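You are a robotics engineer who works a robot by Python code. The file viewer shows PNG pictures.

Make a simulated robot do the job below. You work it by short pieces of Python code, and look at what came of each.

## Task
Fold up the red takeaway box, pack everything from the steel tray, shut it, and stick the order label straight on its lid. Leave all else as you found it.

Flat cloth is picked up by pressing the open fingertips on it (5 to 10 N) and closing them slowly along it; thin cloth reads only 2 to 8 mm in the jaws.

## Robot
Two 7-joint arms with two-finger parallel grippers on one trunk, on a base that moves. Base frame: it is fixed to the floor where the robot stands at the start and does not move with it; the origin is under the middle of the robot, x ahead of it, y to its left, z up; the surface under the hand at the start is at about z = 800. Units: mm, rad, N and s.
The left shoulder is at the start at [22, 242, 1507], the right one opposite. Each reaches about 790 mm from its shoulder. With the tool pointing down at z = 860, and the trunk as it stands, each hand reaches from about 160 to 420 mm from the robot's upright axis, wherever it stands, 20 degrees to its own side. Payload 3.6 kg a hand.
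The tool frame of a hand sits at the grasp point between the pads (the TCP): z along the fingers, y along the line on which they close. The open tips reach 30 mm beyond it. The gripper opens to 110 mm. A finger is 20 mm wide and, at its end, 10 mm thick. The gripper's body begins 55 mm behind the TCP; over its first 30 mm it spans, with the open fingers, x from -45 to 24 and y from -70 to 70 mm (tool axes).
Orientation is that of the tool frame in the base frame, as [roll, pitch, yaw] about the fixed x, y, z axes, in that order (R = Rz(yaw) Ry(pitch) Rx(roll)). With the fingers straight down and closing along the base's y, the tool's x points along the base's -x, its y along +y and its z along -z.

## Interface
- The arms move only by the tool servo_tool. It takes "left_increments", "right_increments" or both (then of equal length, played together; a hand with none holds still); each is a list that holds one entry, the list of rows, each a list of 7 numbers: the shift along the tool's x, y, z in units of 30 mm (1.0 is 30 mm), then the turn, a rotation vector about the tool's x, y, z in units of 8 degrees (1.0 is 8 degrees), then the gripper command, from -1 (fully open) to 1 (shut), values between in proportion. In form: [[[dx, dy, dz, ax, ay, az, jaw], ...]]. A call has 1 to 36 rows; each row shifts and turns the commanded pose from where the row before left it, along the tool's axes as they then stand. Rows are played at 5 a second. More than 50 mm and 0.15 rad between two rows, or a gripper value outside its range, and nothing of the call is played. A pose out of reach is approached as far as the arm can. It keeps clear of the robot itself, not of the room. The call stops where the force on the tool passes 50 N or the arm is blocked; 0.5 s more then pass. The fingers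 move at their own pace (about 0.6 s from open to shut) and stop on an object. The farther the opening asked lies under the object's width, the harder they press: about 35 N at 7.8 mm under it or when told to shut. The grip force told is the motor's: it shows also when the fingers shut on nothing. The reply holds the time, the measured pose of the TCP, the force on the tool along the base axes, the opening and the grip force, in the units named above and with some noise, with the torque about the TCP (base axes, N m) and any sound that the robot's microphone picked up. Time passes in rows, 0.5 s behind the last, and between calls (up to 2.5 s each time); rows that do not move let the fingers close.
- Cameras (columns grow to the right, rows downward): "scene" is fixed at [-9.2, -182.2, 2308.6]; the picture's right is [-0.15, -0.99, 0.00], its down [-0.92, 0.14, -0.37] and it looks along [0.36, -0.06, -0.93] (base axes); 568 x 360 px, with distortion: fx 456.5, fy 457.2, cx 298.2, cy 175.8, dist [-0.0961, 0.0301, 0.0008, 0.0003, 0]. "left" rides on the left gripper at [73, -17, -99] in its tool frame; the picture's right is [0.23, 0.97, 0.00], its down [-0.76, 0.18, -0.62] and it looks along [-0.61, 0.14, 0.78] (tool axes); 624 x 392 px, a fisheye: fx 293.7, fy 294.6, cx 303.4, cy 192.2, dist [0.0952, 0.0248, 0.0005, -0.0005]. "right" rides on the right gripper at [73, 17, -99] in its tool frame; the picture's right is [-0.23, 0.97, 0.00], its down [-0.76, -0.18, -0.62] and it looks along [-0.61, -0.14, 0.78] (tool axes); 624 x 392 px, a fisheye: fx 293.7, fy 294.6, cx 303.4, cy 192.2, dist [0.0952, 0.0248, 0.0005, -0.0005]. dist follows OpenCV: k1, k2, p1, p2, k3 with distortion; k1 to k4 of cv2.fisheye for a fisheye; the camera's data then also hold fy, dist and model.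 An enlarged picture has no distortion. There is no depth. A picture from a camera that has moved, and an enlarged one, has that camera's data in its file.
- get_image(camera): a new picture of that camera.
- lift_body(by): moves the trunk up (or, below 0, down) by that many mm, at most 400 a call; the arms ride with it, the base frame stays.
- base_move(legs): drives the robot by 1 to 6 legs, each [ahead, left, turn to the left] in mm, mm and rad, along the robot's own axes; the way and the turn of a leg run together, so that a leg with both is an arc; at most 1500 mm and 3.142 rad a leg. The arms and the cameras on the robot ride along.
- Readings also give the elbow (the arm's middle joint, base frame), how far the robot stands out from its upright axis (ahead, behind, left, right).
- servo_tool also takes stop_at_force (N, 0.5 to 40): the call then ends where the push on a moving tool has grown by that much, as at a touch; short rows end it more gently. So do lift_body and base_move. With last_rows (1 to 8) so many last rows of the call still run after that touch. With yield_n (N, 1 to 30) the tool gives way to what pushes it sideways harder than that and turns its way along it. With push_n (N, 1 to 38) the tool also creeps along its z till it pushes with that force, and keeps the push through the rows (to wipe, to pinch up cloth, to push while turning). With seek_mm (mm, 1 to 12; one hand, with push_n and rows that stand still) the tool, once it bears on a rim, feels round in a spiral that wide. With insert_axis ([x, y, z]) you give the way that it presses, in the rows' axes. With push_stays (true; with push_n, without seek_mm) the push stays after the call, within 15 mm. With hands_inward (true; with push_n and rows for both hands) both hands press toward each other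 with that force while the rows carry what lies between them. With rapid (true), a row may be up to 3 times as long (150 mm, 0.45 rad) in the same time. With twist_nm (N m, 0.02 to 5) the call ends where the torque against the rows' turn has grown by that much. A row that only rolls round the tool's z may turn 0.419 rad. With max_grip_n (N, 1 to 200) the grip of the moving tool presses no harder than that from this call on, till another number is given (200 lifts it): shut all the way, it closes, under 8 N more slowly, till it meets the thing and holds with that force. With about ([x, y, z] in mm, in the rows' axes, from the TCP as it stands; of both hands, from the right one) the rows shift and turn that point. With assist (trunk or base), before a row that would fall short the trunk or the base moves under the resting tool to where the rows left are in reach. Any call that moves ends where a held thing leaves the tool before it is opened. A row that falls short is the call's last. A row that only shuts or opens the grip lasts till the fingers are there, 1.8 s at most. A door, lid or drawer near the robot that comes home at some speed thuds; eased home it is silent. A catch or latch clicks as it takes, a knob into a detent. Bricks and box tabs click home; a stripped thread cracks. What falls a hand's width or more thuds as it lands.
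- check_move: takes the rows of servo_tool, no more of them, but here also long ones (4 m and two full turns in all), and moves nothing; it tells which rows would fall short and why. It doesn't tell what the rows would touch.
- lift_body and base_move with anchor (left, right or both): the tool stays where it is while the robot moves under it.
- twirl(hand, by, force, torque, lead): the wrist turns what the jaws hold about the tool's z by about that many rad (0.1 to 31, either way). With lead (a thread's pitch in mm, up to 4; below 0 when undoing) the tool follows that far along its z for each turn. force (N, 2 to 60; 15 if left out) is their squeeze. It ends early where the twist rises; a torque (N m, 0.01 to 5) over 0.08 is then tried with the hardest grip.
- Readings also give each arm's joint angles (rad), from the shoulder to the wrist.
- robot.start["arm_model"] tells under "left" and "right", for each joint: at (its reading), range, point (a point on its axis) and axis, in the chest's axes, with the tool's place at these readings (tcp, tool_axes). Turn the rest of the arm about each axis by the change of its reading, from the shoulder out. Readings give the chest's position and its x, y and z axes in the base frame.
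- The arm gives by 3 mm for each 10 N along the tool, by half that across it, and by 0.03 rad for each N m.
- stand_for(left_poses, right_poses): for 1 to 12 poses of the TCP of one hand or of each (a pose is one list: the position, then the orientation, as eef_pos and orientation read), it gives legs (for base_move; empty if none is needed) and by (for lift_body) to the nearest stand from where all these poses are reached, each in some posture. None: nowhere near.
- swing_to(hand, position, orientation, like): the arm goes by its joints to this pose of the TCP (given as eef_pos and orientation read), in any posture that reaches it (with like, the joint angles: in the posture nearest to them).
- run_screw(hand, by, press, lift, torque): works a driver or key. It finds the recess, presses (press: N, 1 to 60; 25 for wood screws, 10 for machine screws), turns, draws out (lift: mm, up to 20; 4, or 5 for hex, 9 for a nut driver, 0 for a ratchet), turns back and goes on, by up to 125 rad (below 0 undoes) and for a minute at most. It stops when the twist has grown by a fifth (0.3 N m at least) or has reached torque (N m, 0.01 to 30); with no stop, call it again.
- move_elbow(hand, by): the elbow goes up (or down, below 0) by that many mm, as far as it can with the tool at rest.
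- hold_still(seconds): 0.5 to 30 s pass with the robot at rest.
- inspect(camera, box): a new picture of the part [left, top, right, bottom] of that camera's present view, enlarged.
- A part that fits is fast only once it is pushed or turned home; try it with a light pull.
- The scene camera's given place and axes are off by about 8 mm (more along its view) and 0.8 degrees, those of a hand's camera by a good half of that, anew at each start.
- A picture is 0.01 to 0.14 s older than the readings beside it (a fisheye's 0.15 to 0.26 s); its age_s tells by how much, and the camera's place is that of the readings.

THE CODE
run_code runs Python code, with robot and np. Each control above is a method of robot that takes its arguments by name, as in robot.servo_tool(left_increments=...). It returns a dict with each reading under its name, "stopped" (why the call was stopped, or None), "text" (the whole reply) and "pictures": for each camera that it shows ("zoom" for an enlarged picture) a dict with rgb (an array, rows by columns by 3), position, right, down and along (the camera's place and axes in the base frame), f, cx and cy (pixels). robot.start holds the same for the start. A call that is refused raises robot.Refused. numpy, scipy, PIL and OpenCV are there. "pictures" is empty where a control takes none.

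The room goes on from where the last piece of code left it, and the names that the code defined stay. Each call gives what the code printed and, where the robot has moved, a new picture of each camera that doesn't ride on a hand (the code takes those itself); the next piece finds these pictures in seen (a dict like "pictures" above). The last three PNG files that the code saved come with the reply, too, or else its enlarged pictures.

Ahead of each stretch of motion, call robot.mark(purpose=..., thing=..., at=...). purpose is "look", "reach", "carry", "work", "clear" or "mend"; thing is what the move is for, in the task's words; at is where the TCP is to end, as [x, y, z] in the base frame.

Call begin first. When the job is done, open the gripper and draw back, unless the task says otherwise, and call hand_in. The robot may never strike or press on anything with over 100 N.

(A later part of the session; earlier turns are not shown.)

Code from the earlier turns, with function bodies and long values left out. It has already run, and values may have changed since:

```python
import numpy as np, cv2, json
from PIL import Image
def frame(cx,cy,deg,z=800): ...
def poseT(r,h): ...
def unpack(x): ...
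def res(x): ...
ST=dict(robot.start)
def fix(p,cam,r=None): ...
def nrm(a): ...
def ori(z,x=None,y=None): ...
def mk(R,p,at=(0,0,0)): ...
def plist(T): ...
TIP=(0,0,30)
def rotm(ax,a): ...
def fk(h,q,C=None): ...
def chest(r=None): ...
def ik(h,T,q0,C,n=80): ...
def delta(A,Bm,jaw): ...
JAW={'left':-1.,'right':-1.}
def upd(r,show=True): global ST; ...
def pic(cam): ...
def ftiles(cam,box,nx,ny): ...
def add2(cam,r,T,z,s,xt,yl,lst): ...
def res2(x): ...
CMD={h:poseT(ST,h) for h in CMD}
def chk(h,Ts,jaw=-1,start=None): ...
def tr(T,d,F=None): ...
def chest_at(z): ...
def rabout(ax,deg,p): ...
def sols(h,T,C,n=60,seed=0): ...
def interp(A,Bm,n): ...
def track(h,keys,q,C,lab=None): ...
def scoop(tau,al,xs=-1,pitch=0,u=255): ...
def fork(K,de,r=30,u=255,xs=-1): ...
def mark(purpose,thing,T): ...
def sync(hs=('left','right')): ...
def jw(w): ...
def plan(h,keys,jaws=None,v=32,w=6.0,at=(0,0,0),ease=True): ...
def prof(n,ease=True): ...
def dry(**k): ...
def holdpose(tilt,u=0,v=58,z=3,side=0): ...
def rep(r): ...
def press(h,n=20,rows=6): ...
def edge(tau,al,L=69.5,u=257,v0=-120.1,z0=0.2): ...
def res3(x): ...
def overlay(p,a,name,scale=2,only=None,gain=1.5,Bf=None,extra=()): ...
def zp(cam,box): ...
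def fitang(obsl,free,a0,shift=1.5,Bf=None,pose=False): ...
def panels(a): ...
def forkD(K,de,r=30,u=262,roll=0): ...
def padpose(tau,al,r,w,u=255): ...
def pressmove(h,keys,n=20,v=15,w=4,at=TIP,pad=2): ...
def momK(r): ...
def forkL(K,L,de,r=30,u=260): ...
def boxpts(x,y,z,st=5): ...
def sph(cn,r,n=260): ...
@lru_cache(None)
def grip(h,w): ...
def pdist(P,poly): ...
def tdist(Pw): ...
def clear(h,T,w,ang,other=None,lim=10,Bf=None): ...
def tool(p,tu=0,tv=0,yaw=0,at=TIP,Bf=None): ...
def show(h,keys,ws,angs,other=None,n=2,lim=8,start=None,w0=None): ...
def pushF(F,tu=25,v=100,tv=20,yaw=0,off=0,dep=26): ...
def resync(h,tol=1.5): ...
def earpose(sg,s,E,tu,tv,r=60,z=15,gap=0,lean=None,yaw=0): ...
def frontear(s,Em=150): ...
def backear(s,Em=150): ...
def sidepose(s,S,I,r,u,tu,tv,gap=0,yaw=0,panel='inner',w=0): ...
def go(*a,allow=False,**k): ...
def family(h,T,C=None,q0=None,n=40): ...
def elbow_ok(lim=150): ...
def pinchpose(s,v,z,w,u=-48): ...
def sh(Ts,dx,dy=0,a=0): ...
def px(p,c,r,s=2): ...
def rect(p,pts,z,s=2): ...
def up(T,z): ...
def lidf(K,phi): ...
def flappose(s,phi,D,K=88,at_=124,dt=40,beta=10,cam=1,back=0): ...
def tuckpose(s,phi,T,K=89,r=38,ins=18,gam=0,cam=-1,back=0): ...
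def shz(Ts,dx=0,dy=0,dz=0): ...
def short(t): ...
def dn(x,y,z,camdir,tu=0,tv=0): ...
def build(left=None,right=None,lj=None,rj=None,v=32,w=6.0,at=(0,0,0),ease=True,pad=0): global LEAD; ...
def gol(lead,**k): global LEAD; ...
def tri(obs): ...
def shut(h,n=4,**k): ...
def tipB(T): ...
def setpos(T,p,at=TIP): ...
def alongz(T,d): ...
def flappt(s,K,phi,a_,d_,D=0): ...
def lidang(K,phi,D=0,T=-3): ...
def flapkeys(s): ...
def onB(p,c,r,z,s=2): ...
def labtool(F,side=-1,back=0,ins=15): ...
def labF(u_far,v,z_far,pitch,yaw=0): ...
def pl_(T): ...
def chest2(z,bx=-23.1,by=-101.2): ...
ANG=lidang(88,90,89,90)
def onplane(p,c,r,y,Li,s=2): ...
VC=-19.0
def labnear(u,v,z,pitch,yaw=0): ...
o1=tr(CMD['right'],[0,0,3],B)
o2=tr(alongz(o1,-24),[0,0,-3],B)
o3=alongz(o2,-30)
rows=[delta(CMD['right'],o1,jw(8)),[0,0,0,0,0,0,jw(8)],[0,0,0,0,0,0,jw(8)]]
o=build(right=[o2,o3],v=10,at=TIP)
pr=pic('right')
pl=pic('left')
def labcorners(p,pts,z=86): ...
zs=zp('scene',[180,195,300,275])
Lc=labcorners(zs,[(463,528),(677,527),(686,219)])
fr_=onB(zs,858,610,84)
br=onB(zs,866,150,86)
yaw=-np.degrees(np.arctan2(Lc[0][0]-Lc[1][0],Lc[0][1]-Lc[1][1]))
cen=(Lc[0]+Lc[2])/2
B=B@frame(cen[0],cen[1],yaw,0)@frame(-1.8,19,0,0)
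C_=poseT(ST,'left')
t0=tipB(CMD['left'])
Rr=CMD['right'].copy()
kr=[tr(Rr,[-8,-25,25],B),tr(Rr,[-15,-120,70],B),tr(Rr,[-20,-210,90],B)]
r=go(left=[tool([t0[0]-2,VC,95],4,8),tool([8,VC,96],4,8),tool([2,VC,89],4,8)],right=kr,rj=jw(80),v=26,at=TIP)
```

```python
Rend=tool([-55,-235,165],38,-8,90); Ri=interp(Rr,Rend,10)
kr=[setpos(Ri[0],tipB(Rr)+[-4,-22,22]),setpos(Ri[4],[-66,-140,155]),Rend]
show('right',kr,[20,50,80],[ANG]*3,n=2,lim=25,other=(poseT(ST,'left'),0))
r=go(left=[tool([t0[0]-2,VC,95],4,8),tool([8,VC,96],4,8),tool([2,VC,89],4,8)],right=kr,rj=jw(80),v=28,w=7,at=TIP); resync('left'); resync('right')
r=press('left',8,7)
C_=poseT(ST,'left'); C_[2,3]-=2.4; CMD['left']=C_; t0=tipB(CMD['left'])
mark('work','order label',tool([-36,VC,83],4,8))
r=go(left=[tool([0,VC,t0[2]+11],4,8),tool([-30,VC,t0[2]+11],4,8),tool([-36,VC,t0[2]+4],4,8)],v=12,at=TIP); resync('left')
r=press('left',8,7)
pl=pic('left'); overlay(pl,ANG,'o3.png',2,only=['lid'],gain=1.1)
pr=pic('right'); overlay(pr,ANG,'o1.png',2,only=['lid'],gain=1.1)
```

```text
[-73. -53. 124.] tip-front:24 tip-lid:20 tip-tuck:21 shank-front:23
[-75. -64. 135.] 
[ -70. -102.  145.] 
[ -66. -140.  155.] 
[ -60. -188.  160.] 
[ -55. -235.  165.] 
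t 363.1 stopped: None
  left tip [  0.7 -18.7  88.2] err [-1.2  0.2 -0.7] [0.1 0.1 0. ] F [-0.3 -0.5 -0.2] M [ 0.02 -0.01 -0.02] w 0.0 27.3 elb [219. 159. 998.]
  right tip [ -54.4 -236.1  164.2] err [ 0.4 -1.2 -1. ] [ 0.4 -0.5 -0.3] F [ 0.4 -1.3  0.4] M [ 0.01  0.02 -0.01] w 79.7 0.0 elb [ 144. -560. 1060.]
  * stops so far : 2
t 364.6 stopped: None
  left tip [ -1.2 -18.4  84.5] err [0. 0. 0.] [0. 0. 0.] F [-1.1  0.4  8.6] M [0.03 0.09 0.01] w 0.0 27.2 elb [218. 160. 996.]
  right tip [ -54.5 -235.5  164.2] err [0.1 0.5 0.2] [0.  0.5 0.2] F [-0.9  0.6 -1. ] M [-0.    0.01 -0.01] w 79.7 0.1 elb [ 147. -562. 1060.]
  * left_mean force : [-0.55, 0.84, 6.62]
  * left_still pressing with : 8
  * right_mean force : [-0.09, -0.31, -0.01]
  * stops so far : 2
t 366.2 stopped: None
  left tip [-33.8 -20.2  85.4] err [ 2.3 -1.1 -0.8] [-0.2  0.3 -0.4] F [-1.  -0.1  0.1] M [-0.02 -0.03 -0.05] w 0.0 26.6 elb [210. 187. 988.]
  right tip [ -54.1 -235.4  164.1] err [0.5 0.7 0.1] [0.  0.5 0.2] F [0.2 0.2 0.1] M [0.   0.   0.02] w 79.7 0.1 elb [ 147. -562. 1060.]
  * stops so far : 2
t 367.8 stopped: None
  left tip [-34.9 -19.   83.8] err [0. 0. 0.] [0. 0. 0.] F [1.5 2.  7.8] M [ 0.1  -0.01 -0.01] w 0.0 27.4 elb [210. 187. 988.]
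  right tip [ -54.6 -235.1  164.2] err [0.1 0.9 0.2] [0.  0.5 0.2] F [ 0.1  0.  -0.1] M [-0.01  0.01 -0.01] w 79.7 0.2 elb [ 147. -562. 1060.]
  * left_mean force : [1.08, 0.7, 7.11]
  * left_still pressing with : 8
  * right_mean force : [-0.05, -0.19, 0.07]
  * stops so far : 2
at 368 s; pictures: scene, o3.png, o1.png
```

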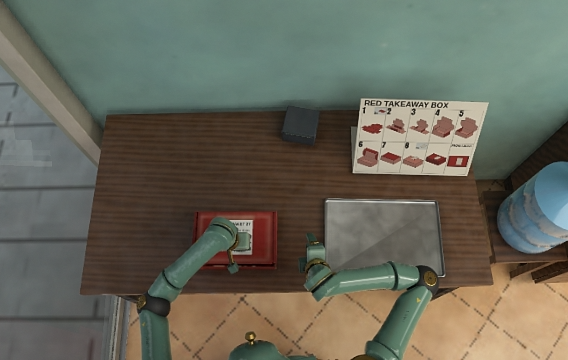

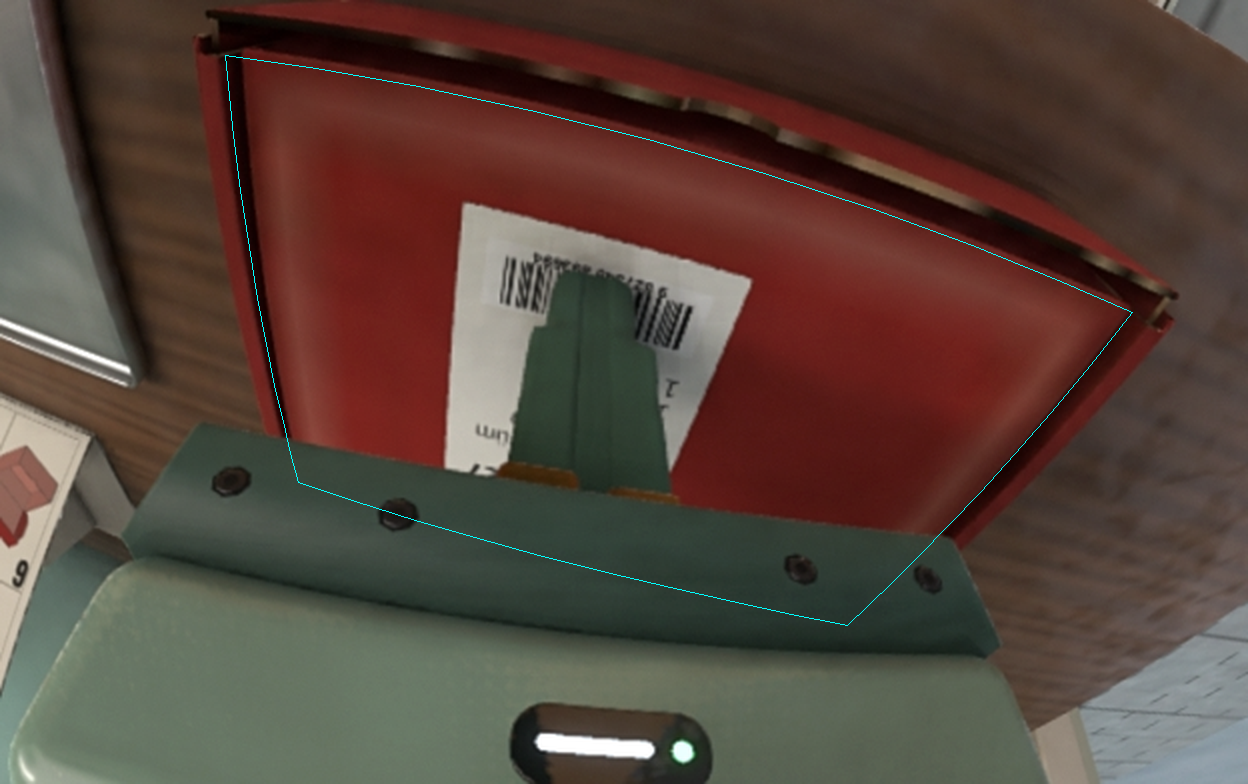

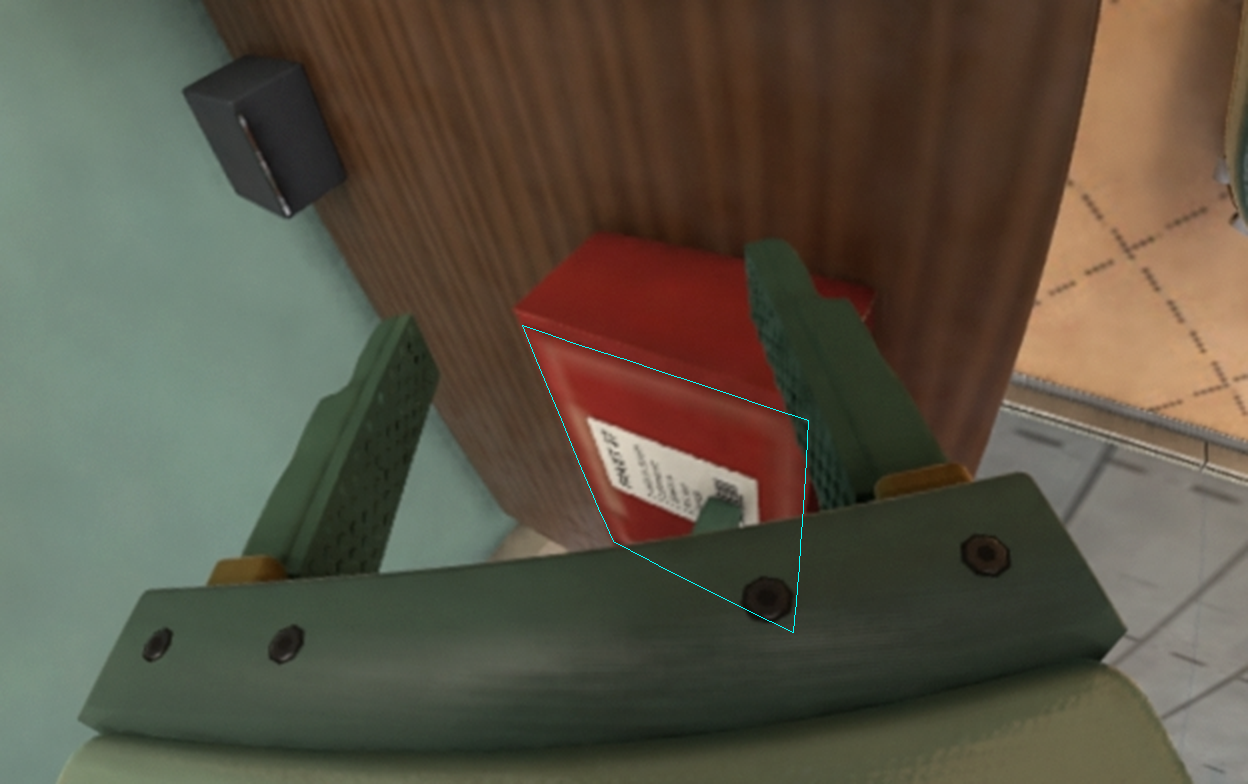

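```python
C_=poseT(ST,'left'); C_[2,3]-=2.4; CMD['left']=C_
kl=[tool([-36,VC+2,112],4,8),tool([-45,70,175],8,12,-20),tool([-55,205,195],12,14,-50)]
mark('clear','red box',kl[-1])
r=go(left=kl,lj=[1.0,jw(50),jw(80)],v=30,w=7,at=TIP); elbow_ok()
za=zp('right',[240,100,450,280]); zsa=zp('scene',[180,195,300,275])
r=robot.hold_still(seconds=8); upd(r,False); print(r['text'][-120:])
zb=zp('right',[240,100,450,280]); zs=zp('scene',[180,195,300,275])
Image.fromarray(np.clip(zs['rgb']*1.3,0,255).astype(np.uint8)).resize((1136,714),Image.LANCZOS).save('o2.png')
Image.fromarray(np.clip(np.hstack([za['rgb'],zb['rgb']])*1.5,0,255).astype(np.uint8)).save('o1.png')
pl=pic('left'); Image.fromarray(np.clip(pl['rgb']*1.3,0,255).astype(np.uint8)).resize((1248,784),Image.LANCZOS).save('o3.png')
g1,g2=[cv2.cvtColor(z['rgb'],cv2.COLOR_RGB2GRAY).astype(np.float32) for z in(zsa,zs)]
print('shift of lid and label over 8 s (px)',cv2.phaseCorrelate(g1[90:310,100:420],g2[90:310,100:420]))
```

```text
t 370.9 stopped: None
  left tip [-55.  205.  195.8] err [-0.  -0.1  0.8] [ 0.1 -0.1  0.1] F [ 0.1  0.4 -0.4] M [ 0.01 -0.03  0.  ] w 80.1 0.1 elb [ 150.  348. 1042.]
  right tip [ -54.2 -235.2  164.1] err [0.5 0.9 0.1] [0.  0.5 0.2] F [-0.2 -0.3  0.2] M [-0.03 -0.01  0.  ] w 79.7 0.1 elb [ 147. -562. 1060.]
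  * stops so far : 2
   elbow [ 150.  348. 1042.] dist 310 [ 1.29  0.78 -0.6   1.76  2.34 -2.45  0.68]
0, -100.2, 1129.9]
chest axes: [[0.979, -0.0058, -0.2037], [0.0059, 1.0, 0.0], [0.2037, -0.0012, 0.979]]
stops so far: 2
shift of lid and label over 8 s (px) ((-0.0004921559296633404, 0.5014654634446742), 0.9857436487939623)
at 379 s; pictures: scene, o2.png, o1.png, o3.png
```

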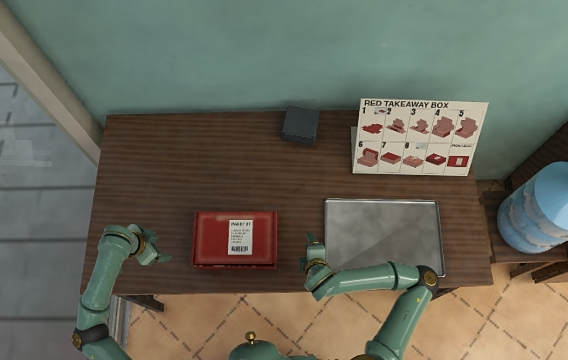

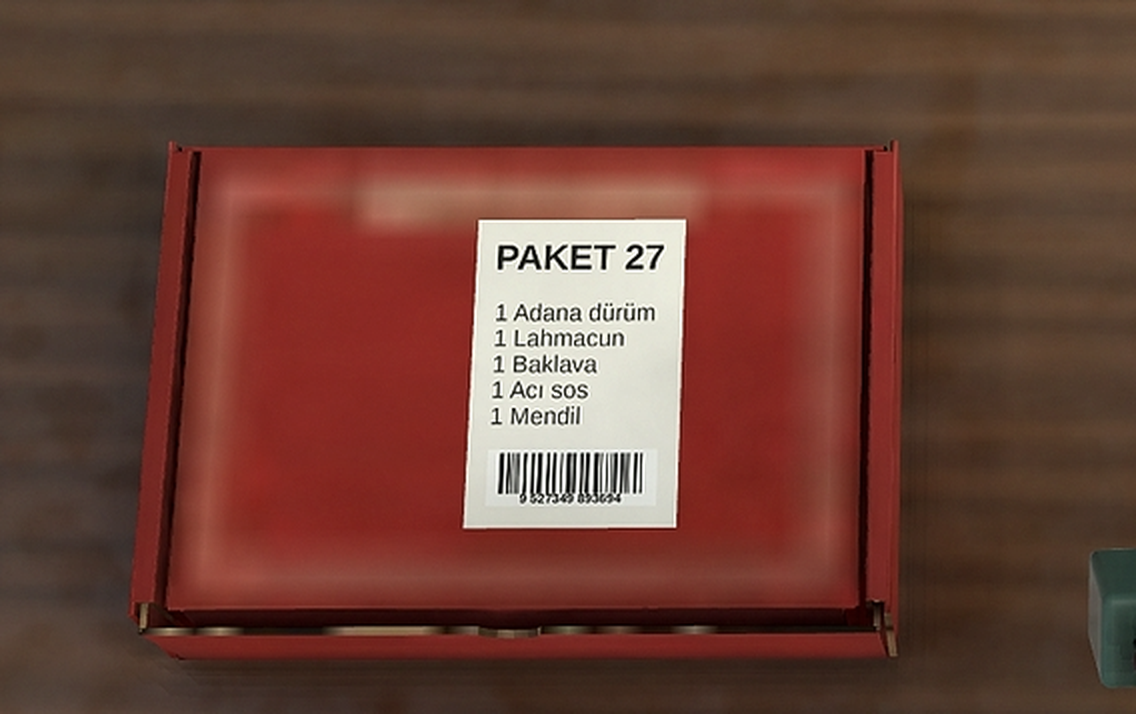

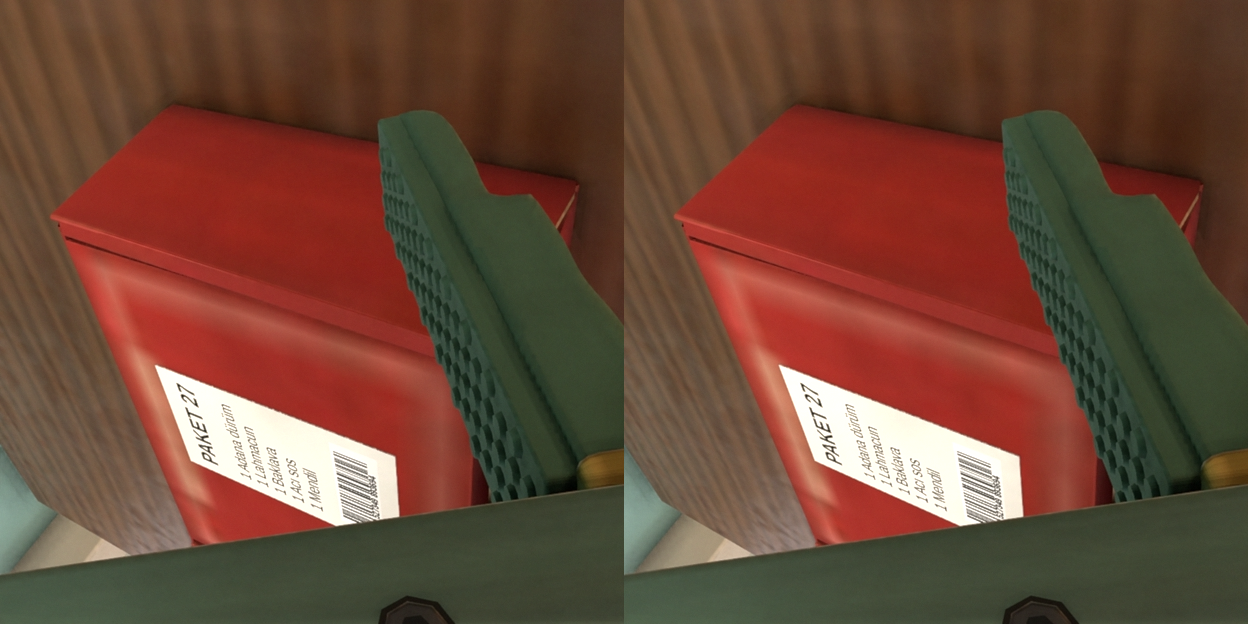

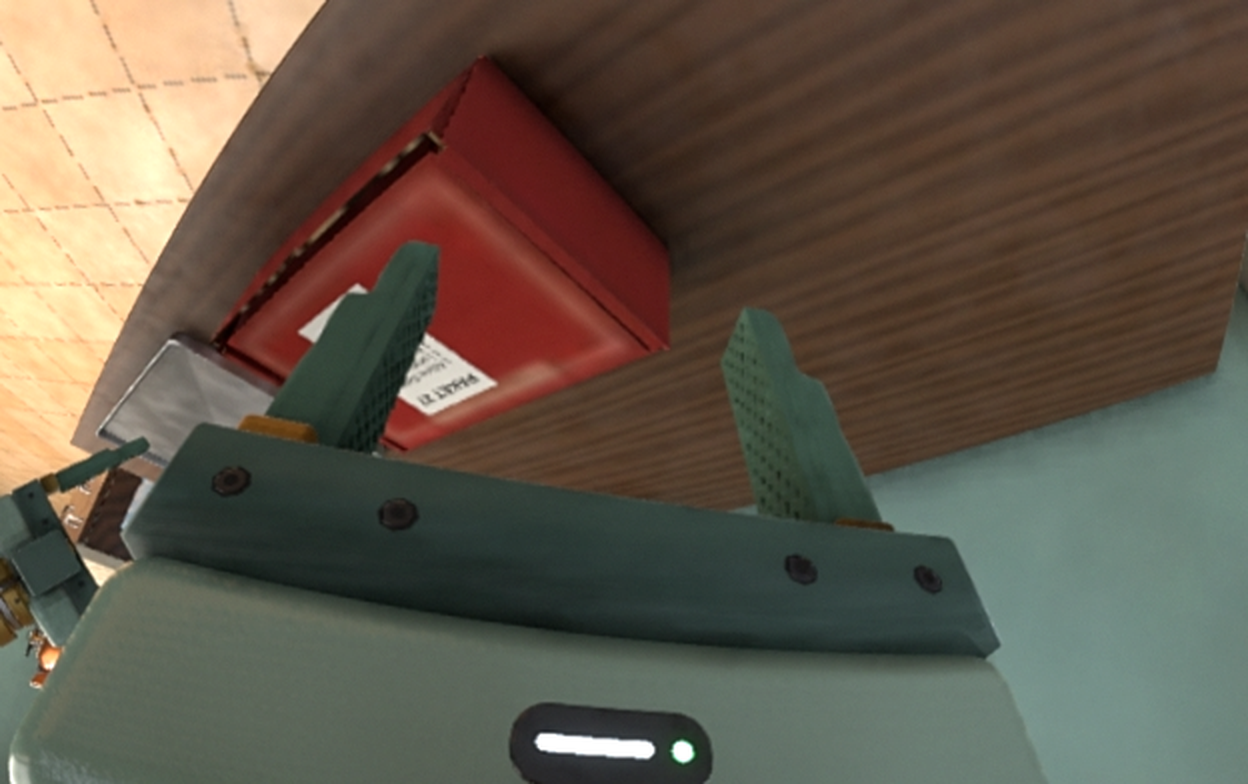

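```python
Lq=labcorners(zs,[(479,220),(686,219),(677,527),(463,528)],85); Q=labcorners(zs,[(201,149),(865,149),(858,609),(167,608)],84.5)
def ang(P): a=(P[0]+P[1]-P[2]-P[3]); b=(P[0]+P[3]-P[1]-P[2]); return np.degrees(np.arctan2(a[1],a[0])),-np.degrees(np.arctan2(b[0],b[1]))
print('label',Lq.mean(0).round(1),np.round(ang(Lq),2),'lid',Q.mean(0).round(1),np.round(ang(Q),2))
s0=robot.start['pictures']['scene']['rgb']; s1=robot.get_image(camera='scene')['pictures']['scene']['rgb']
Image.fromarray(np.vstack([s0[80:330],s1[80:330]])).resize((1136,1000),Image.LANCZOS).save('o1.png')
```

```text
label [  2.  -18.9  85. ] [0.17 0.08] lid [ 1.4  0.4 84.5] [ 0.27 -0.26]
at 379 s; pictures: o1.png
```

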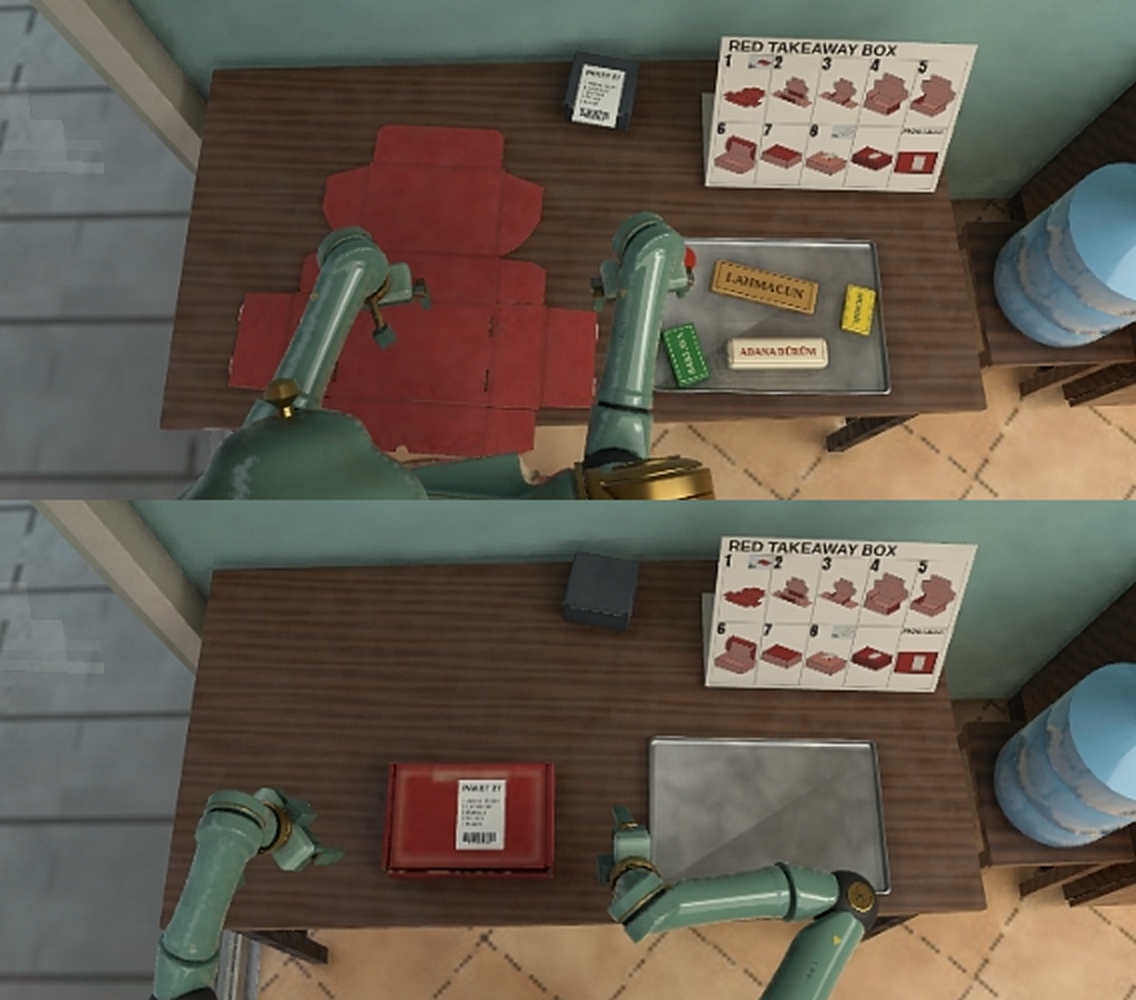

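Request:
hand_in()

```text
Handed in.
```

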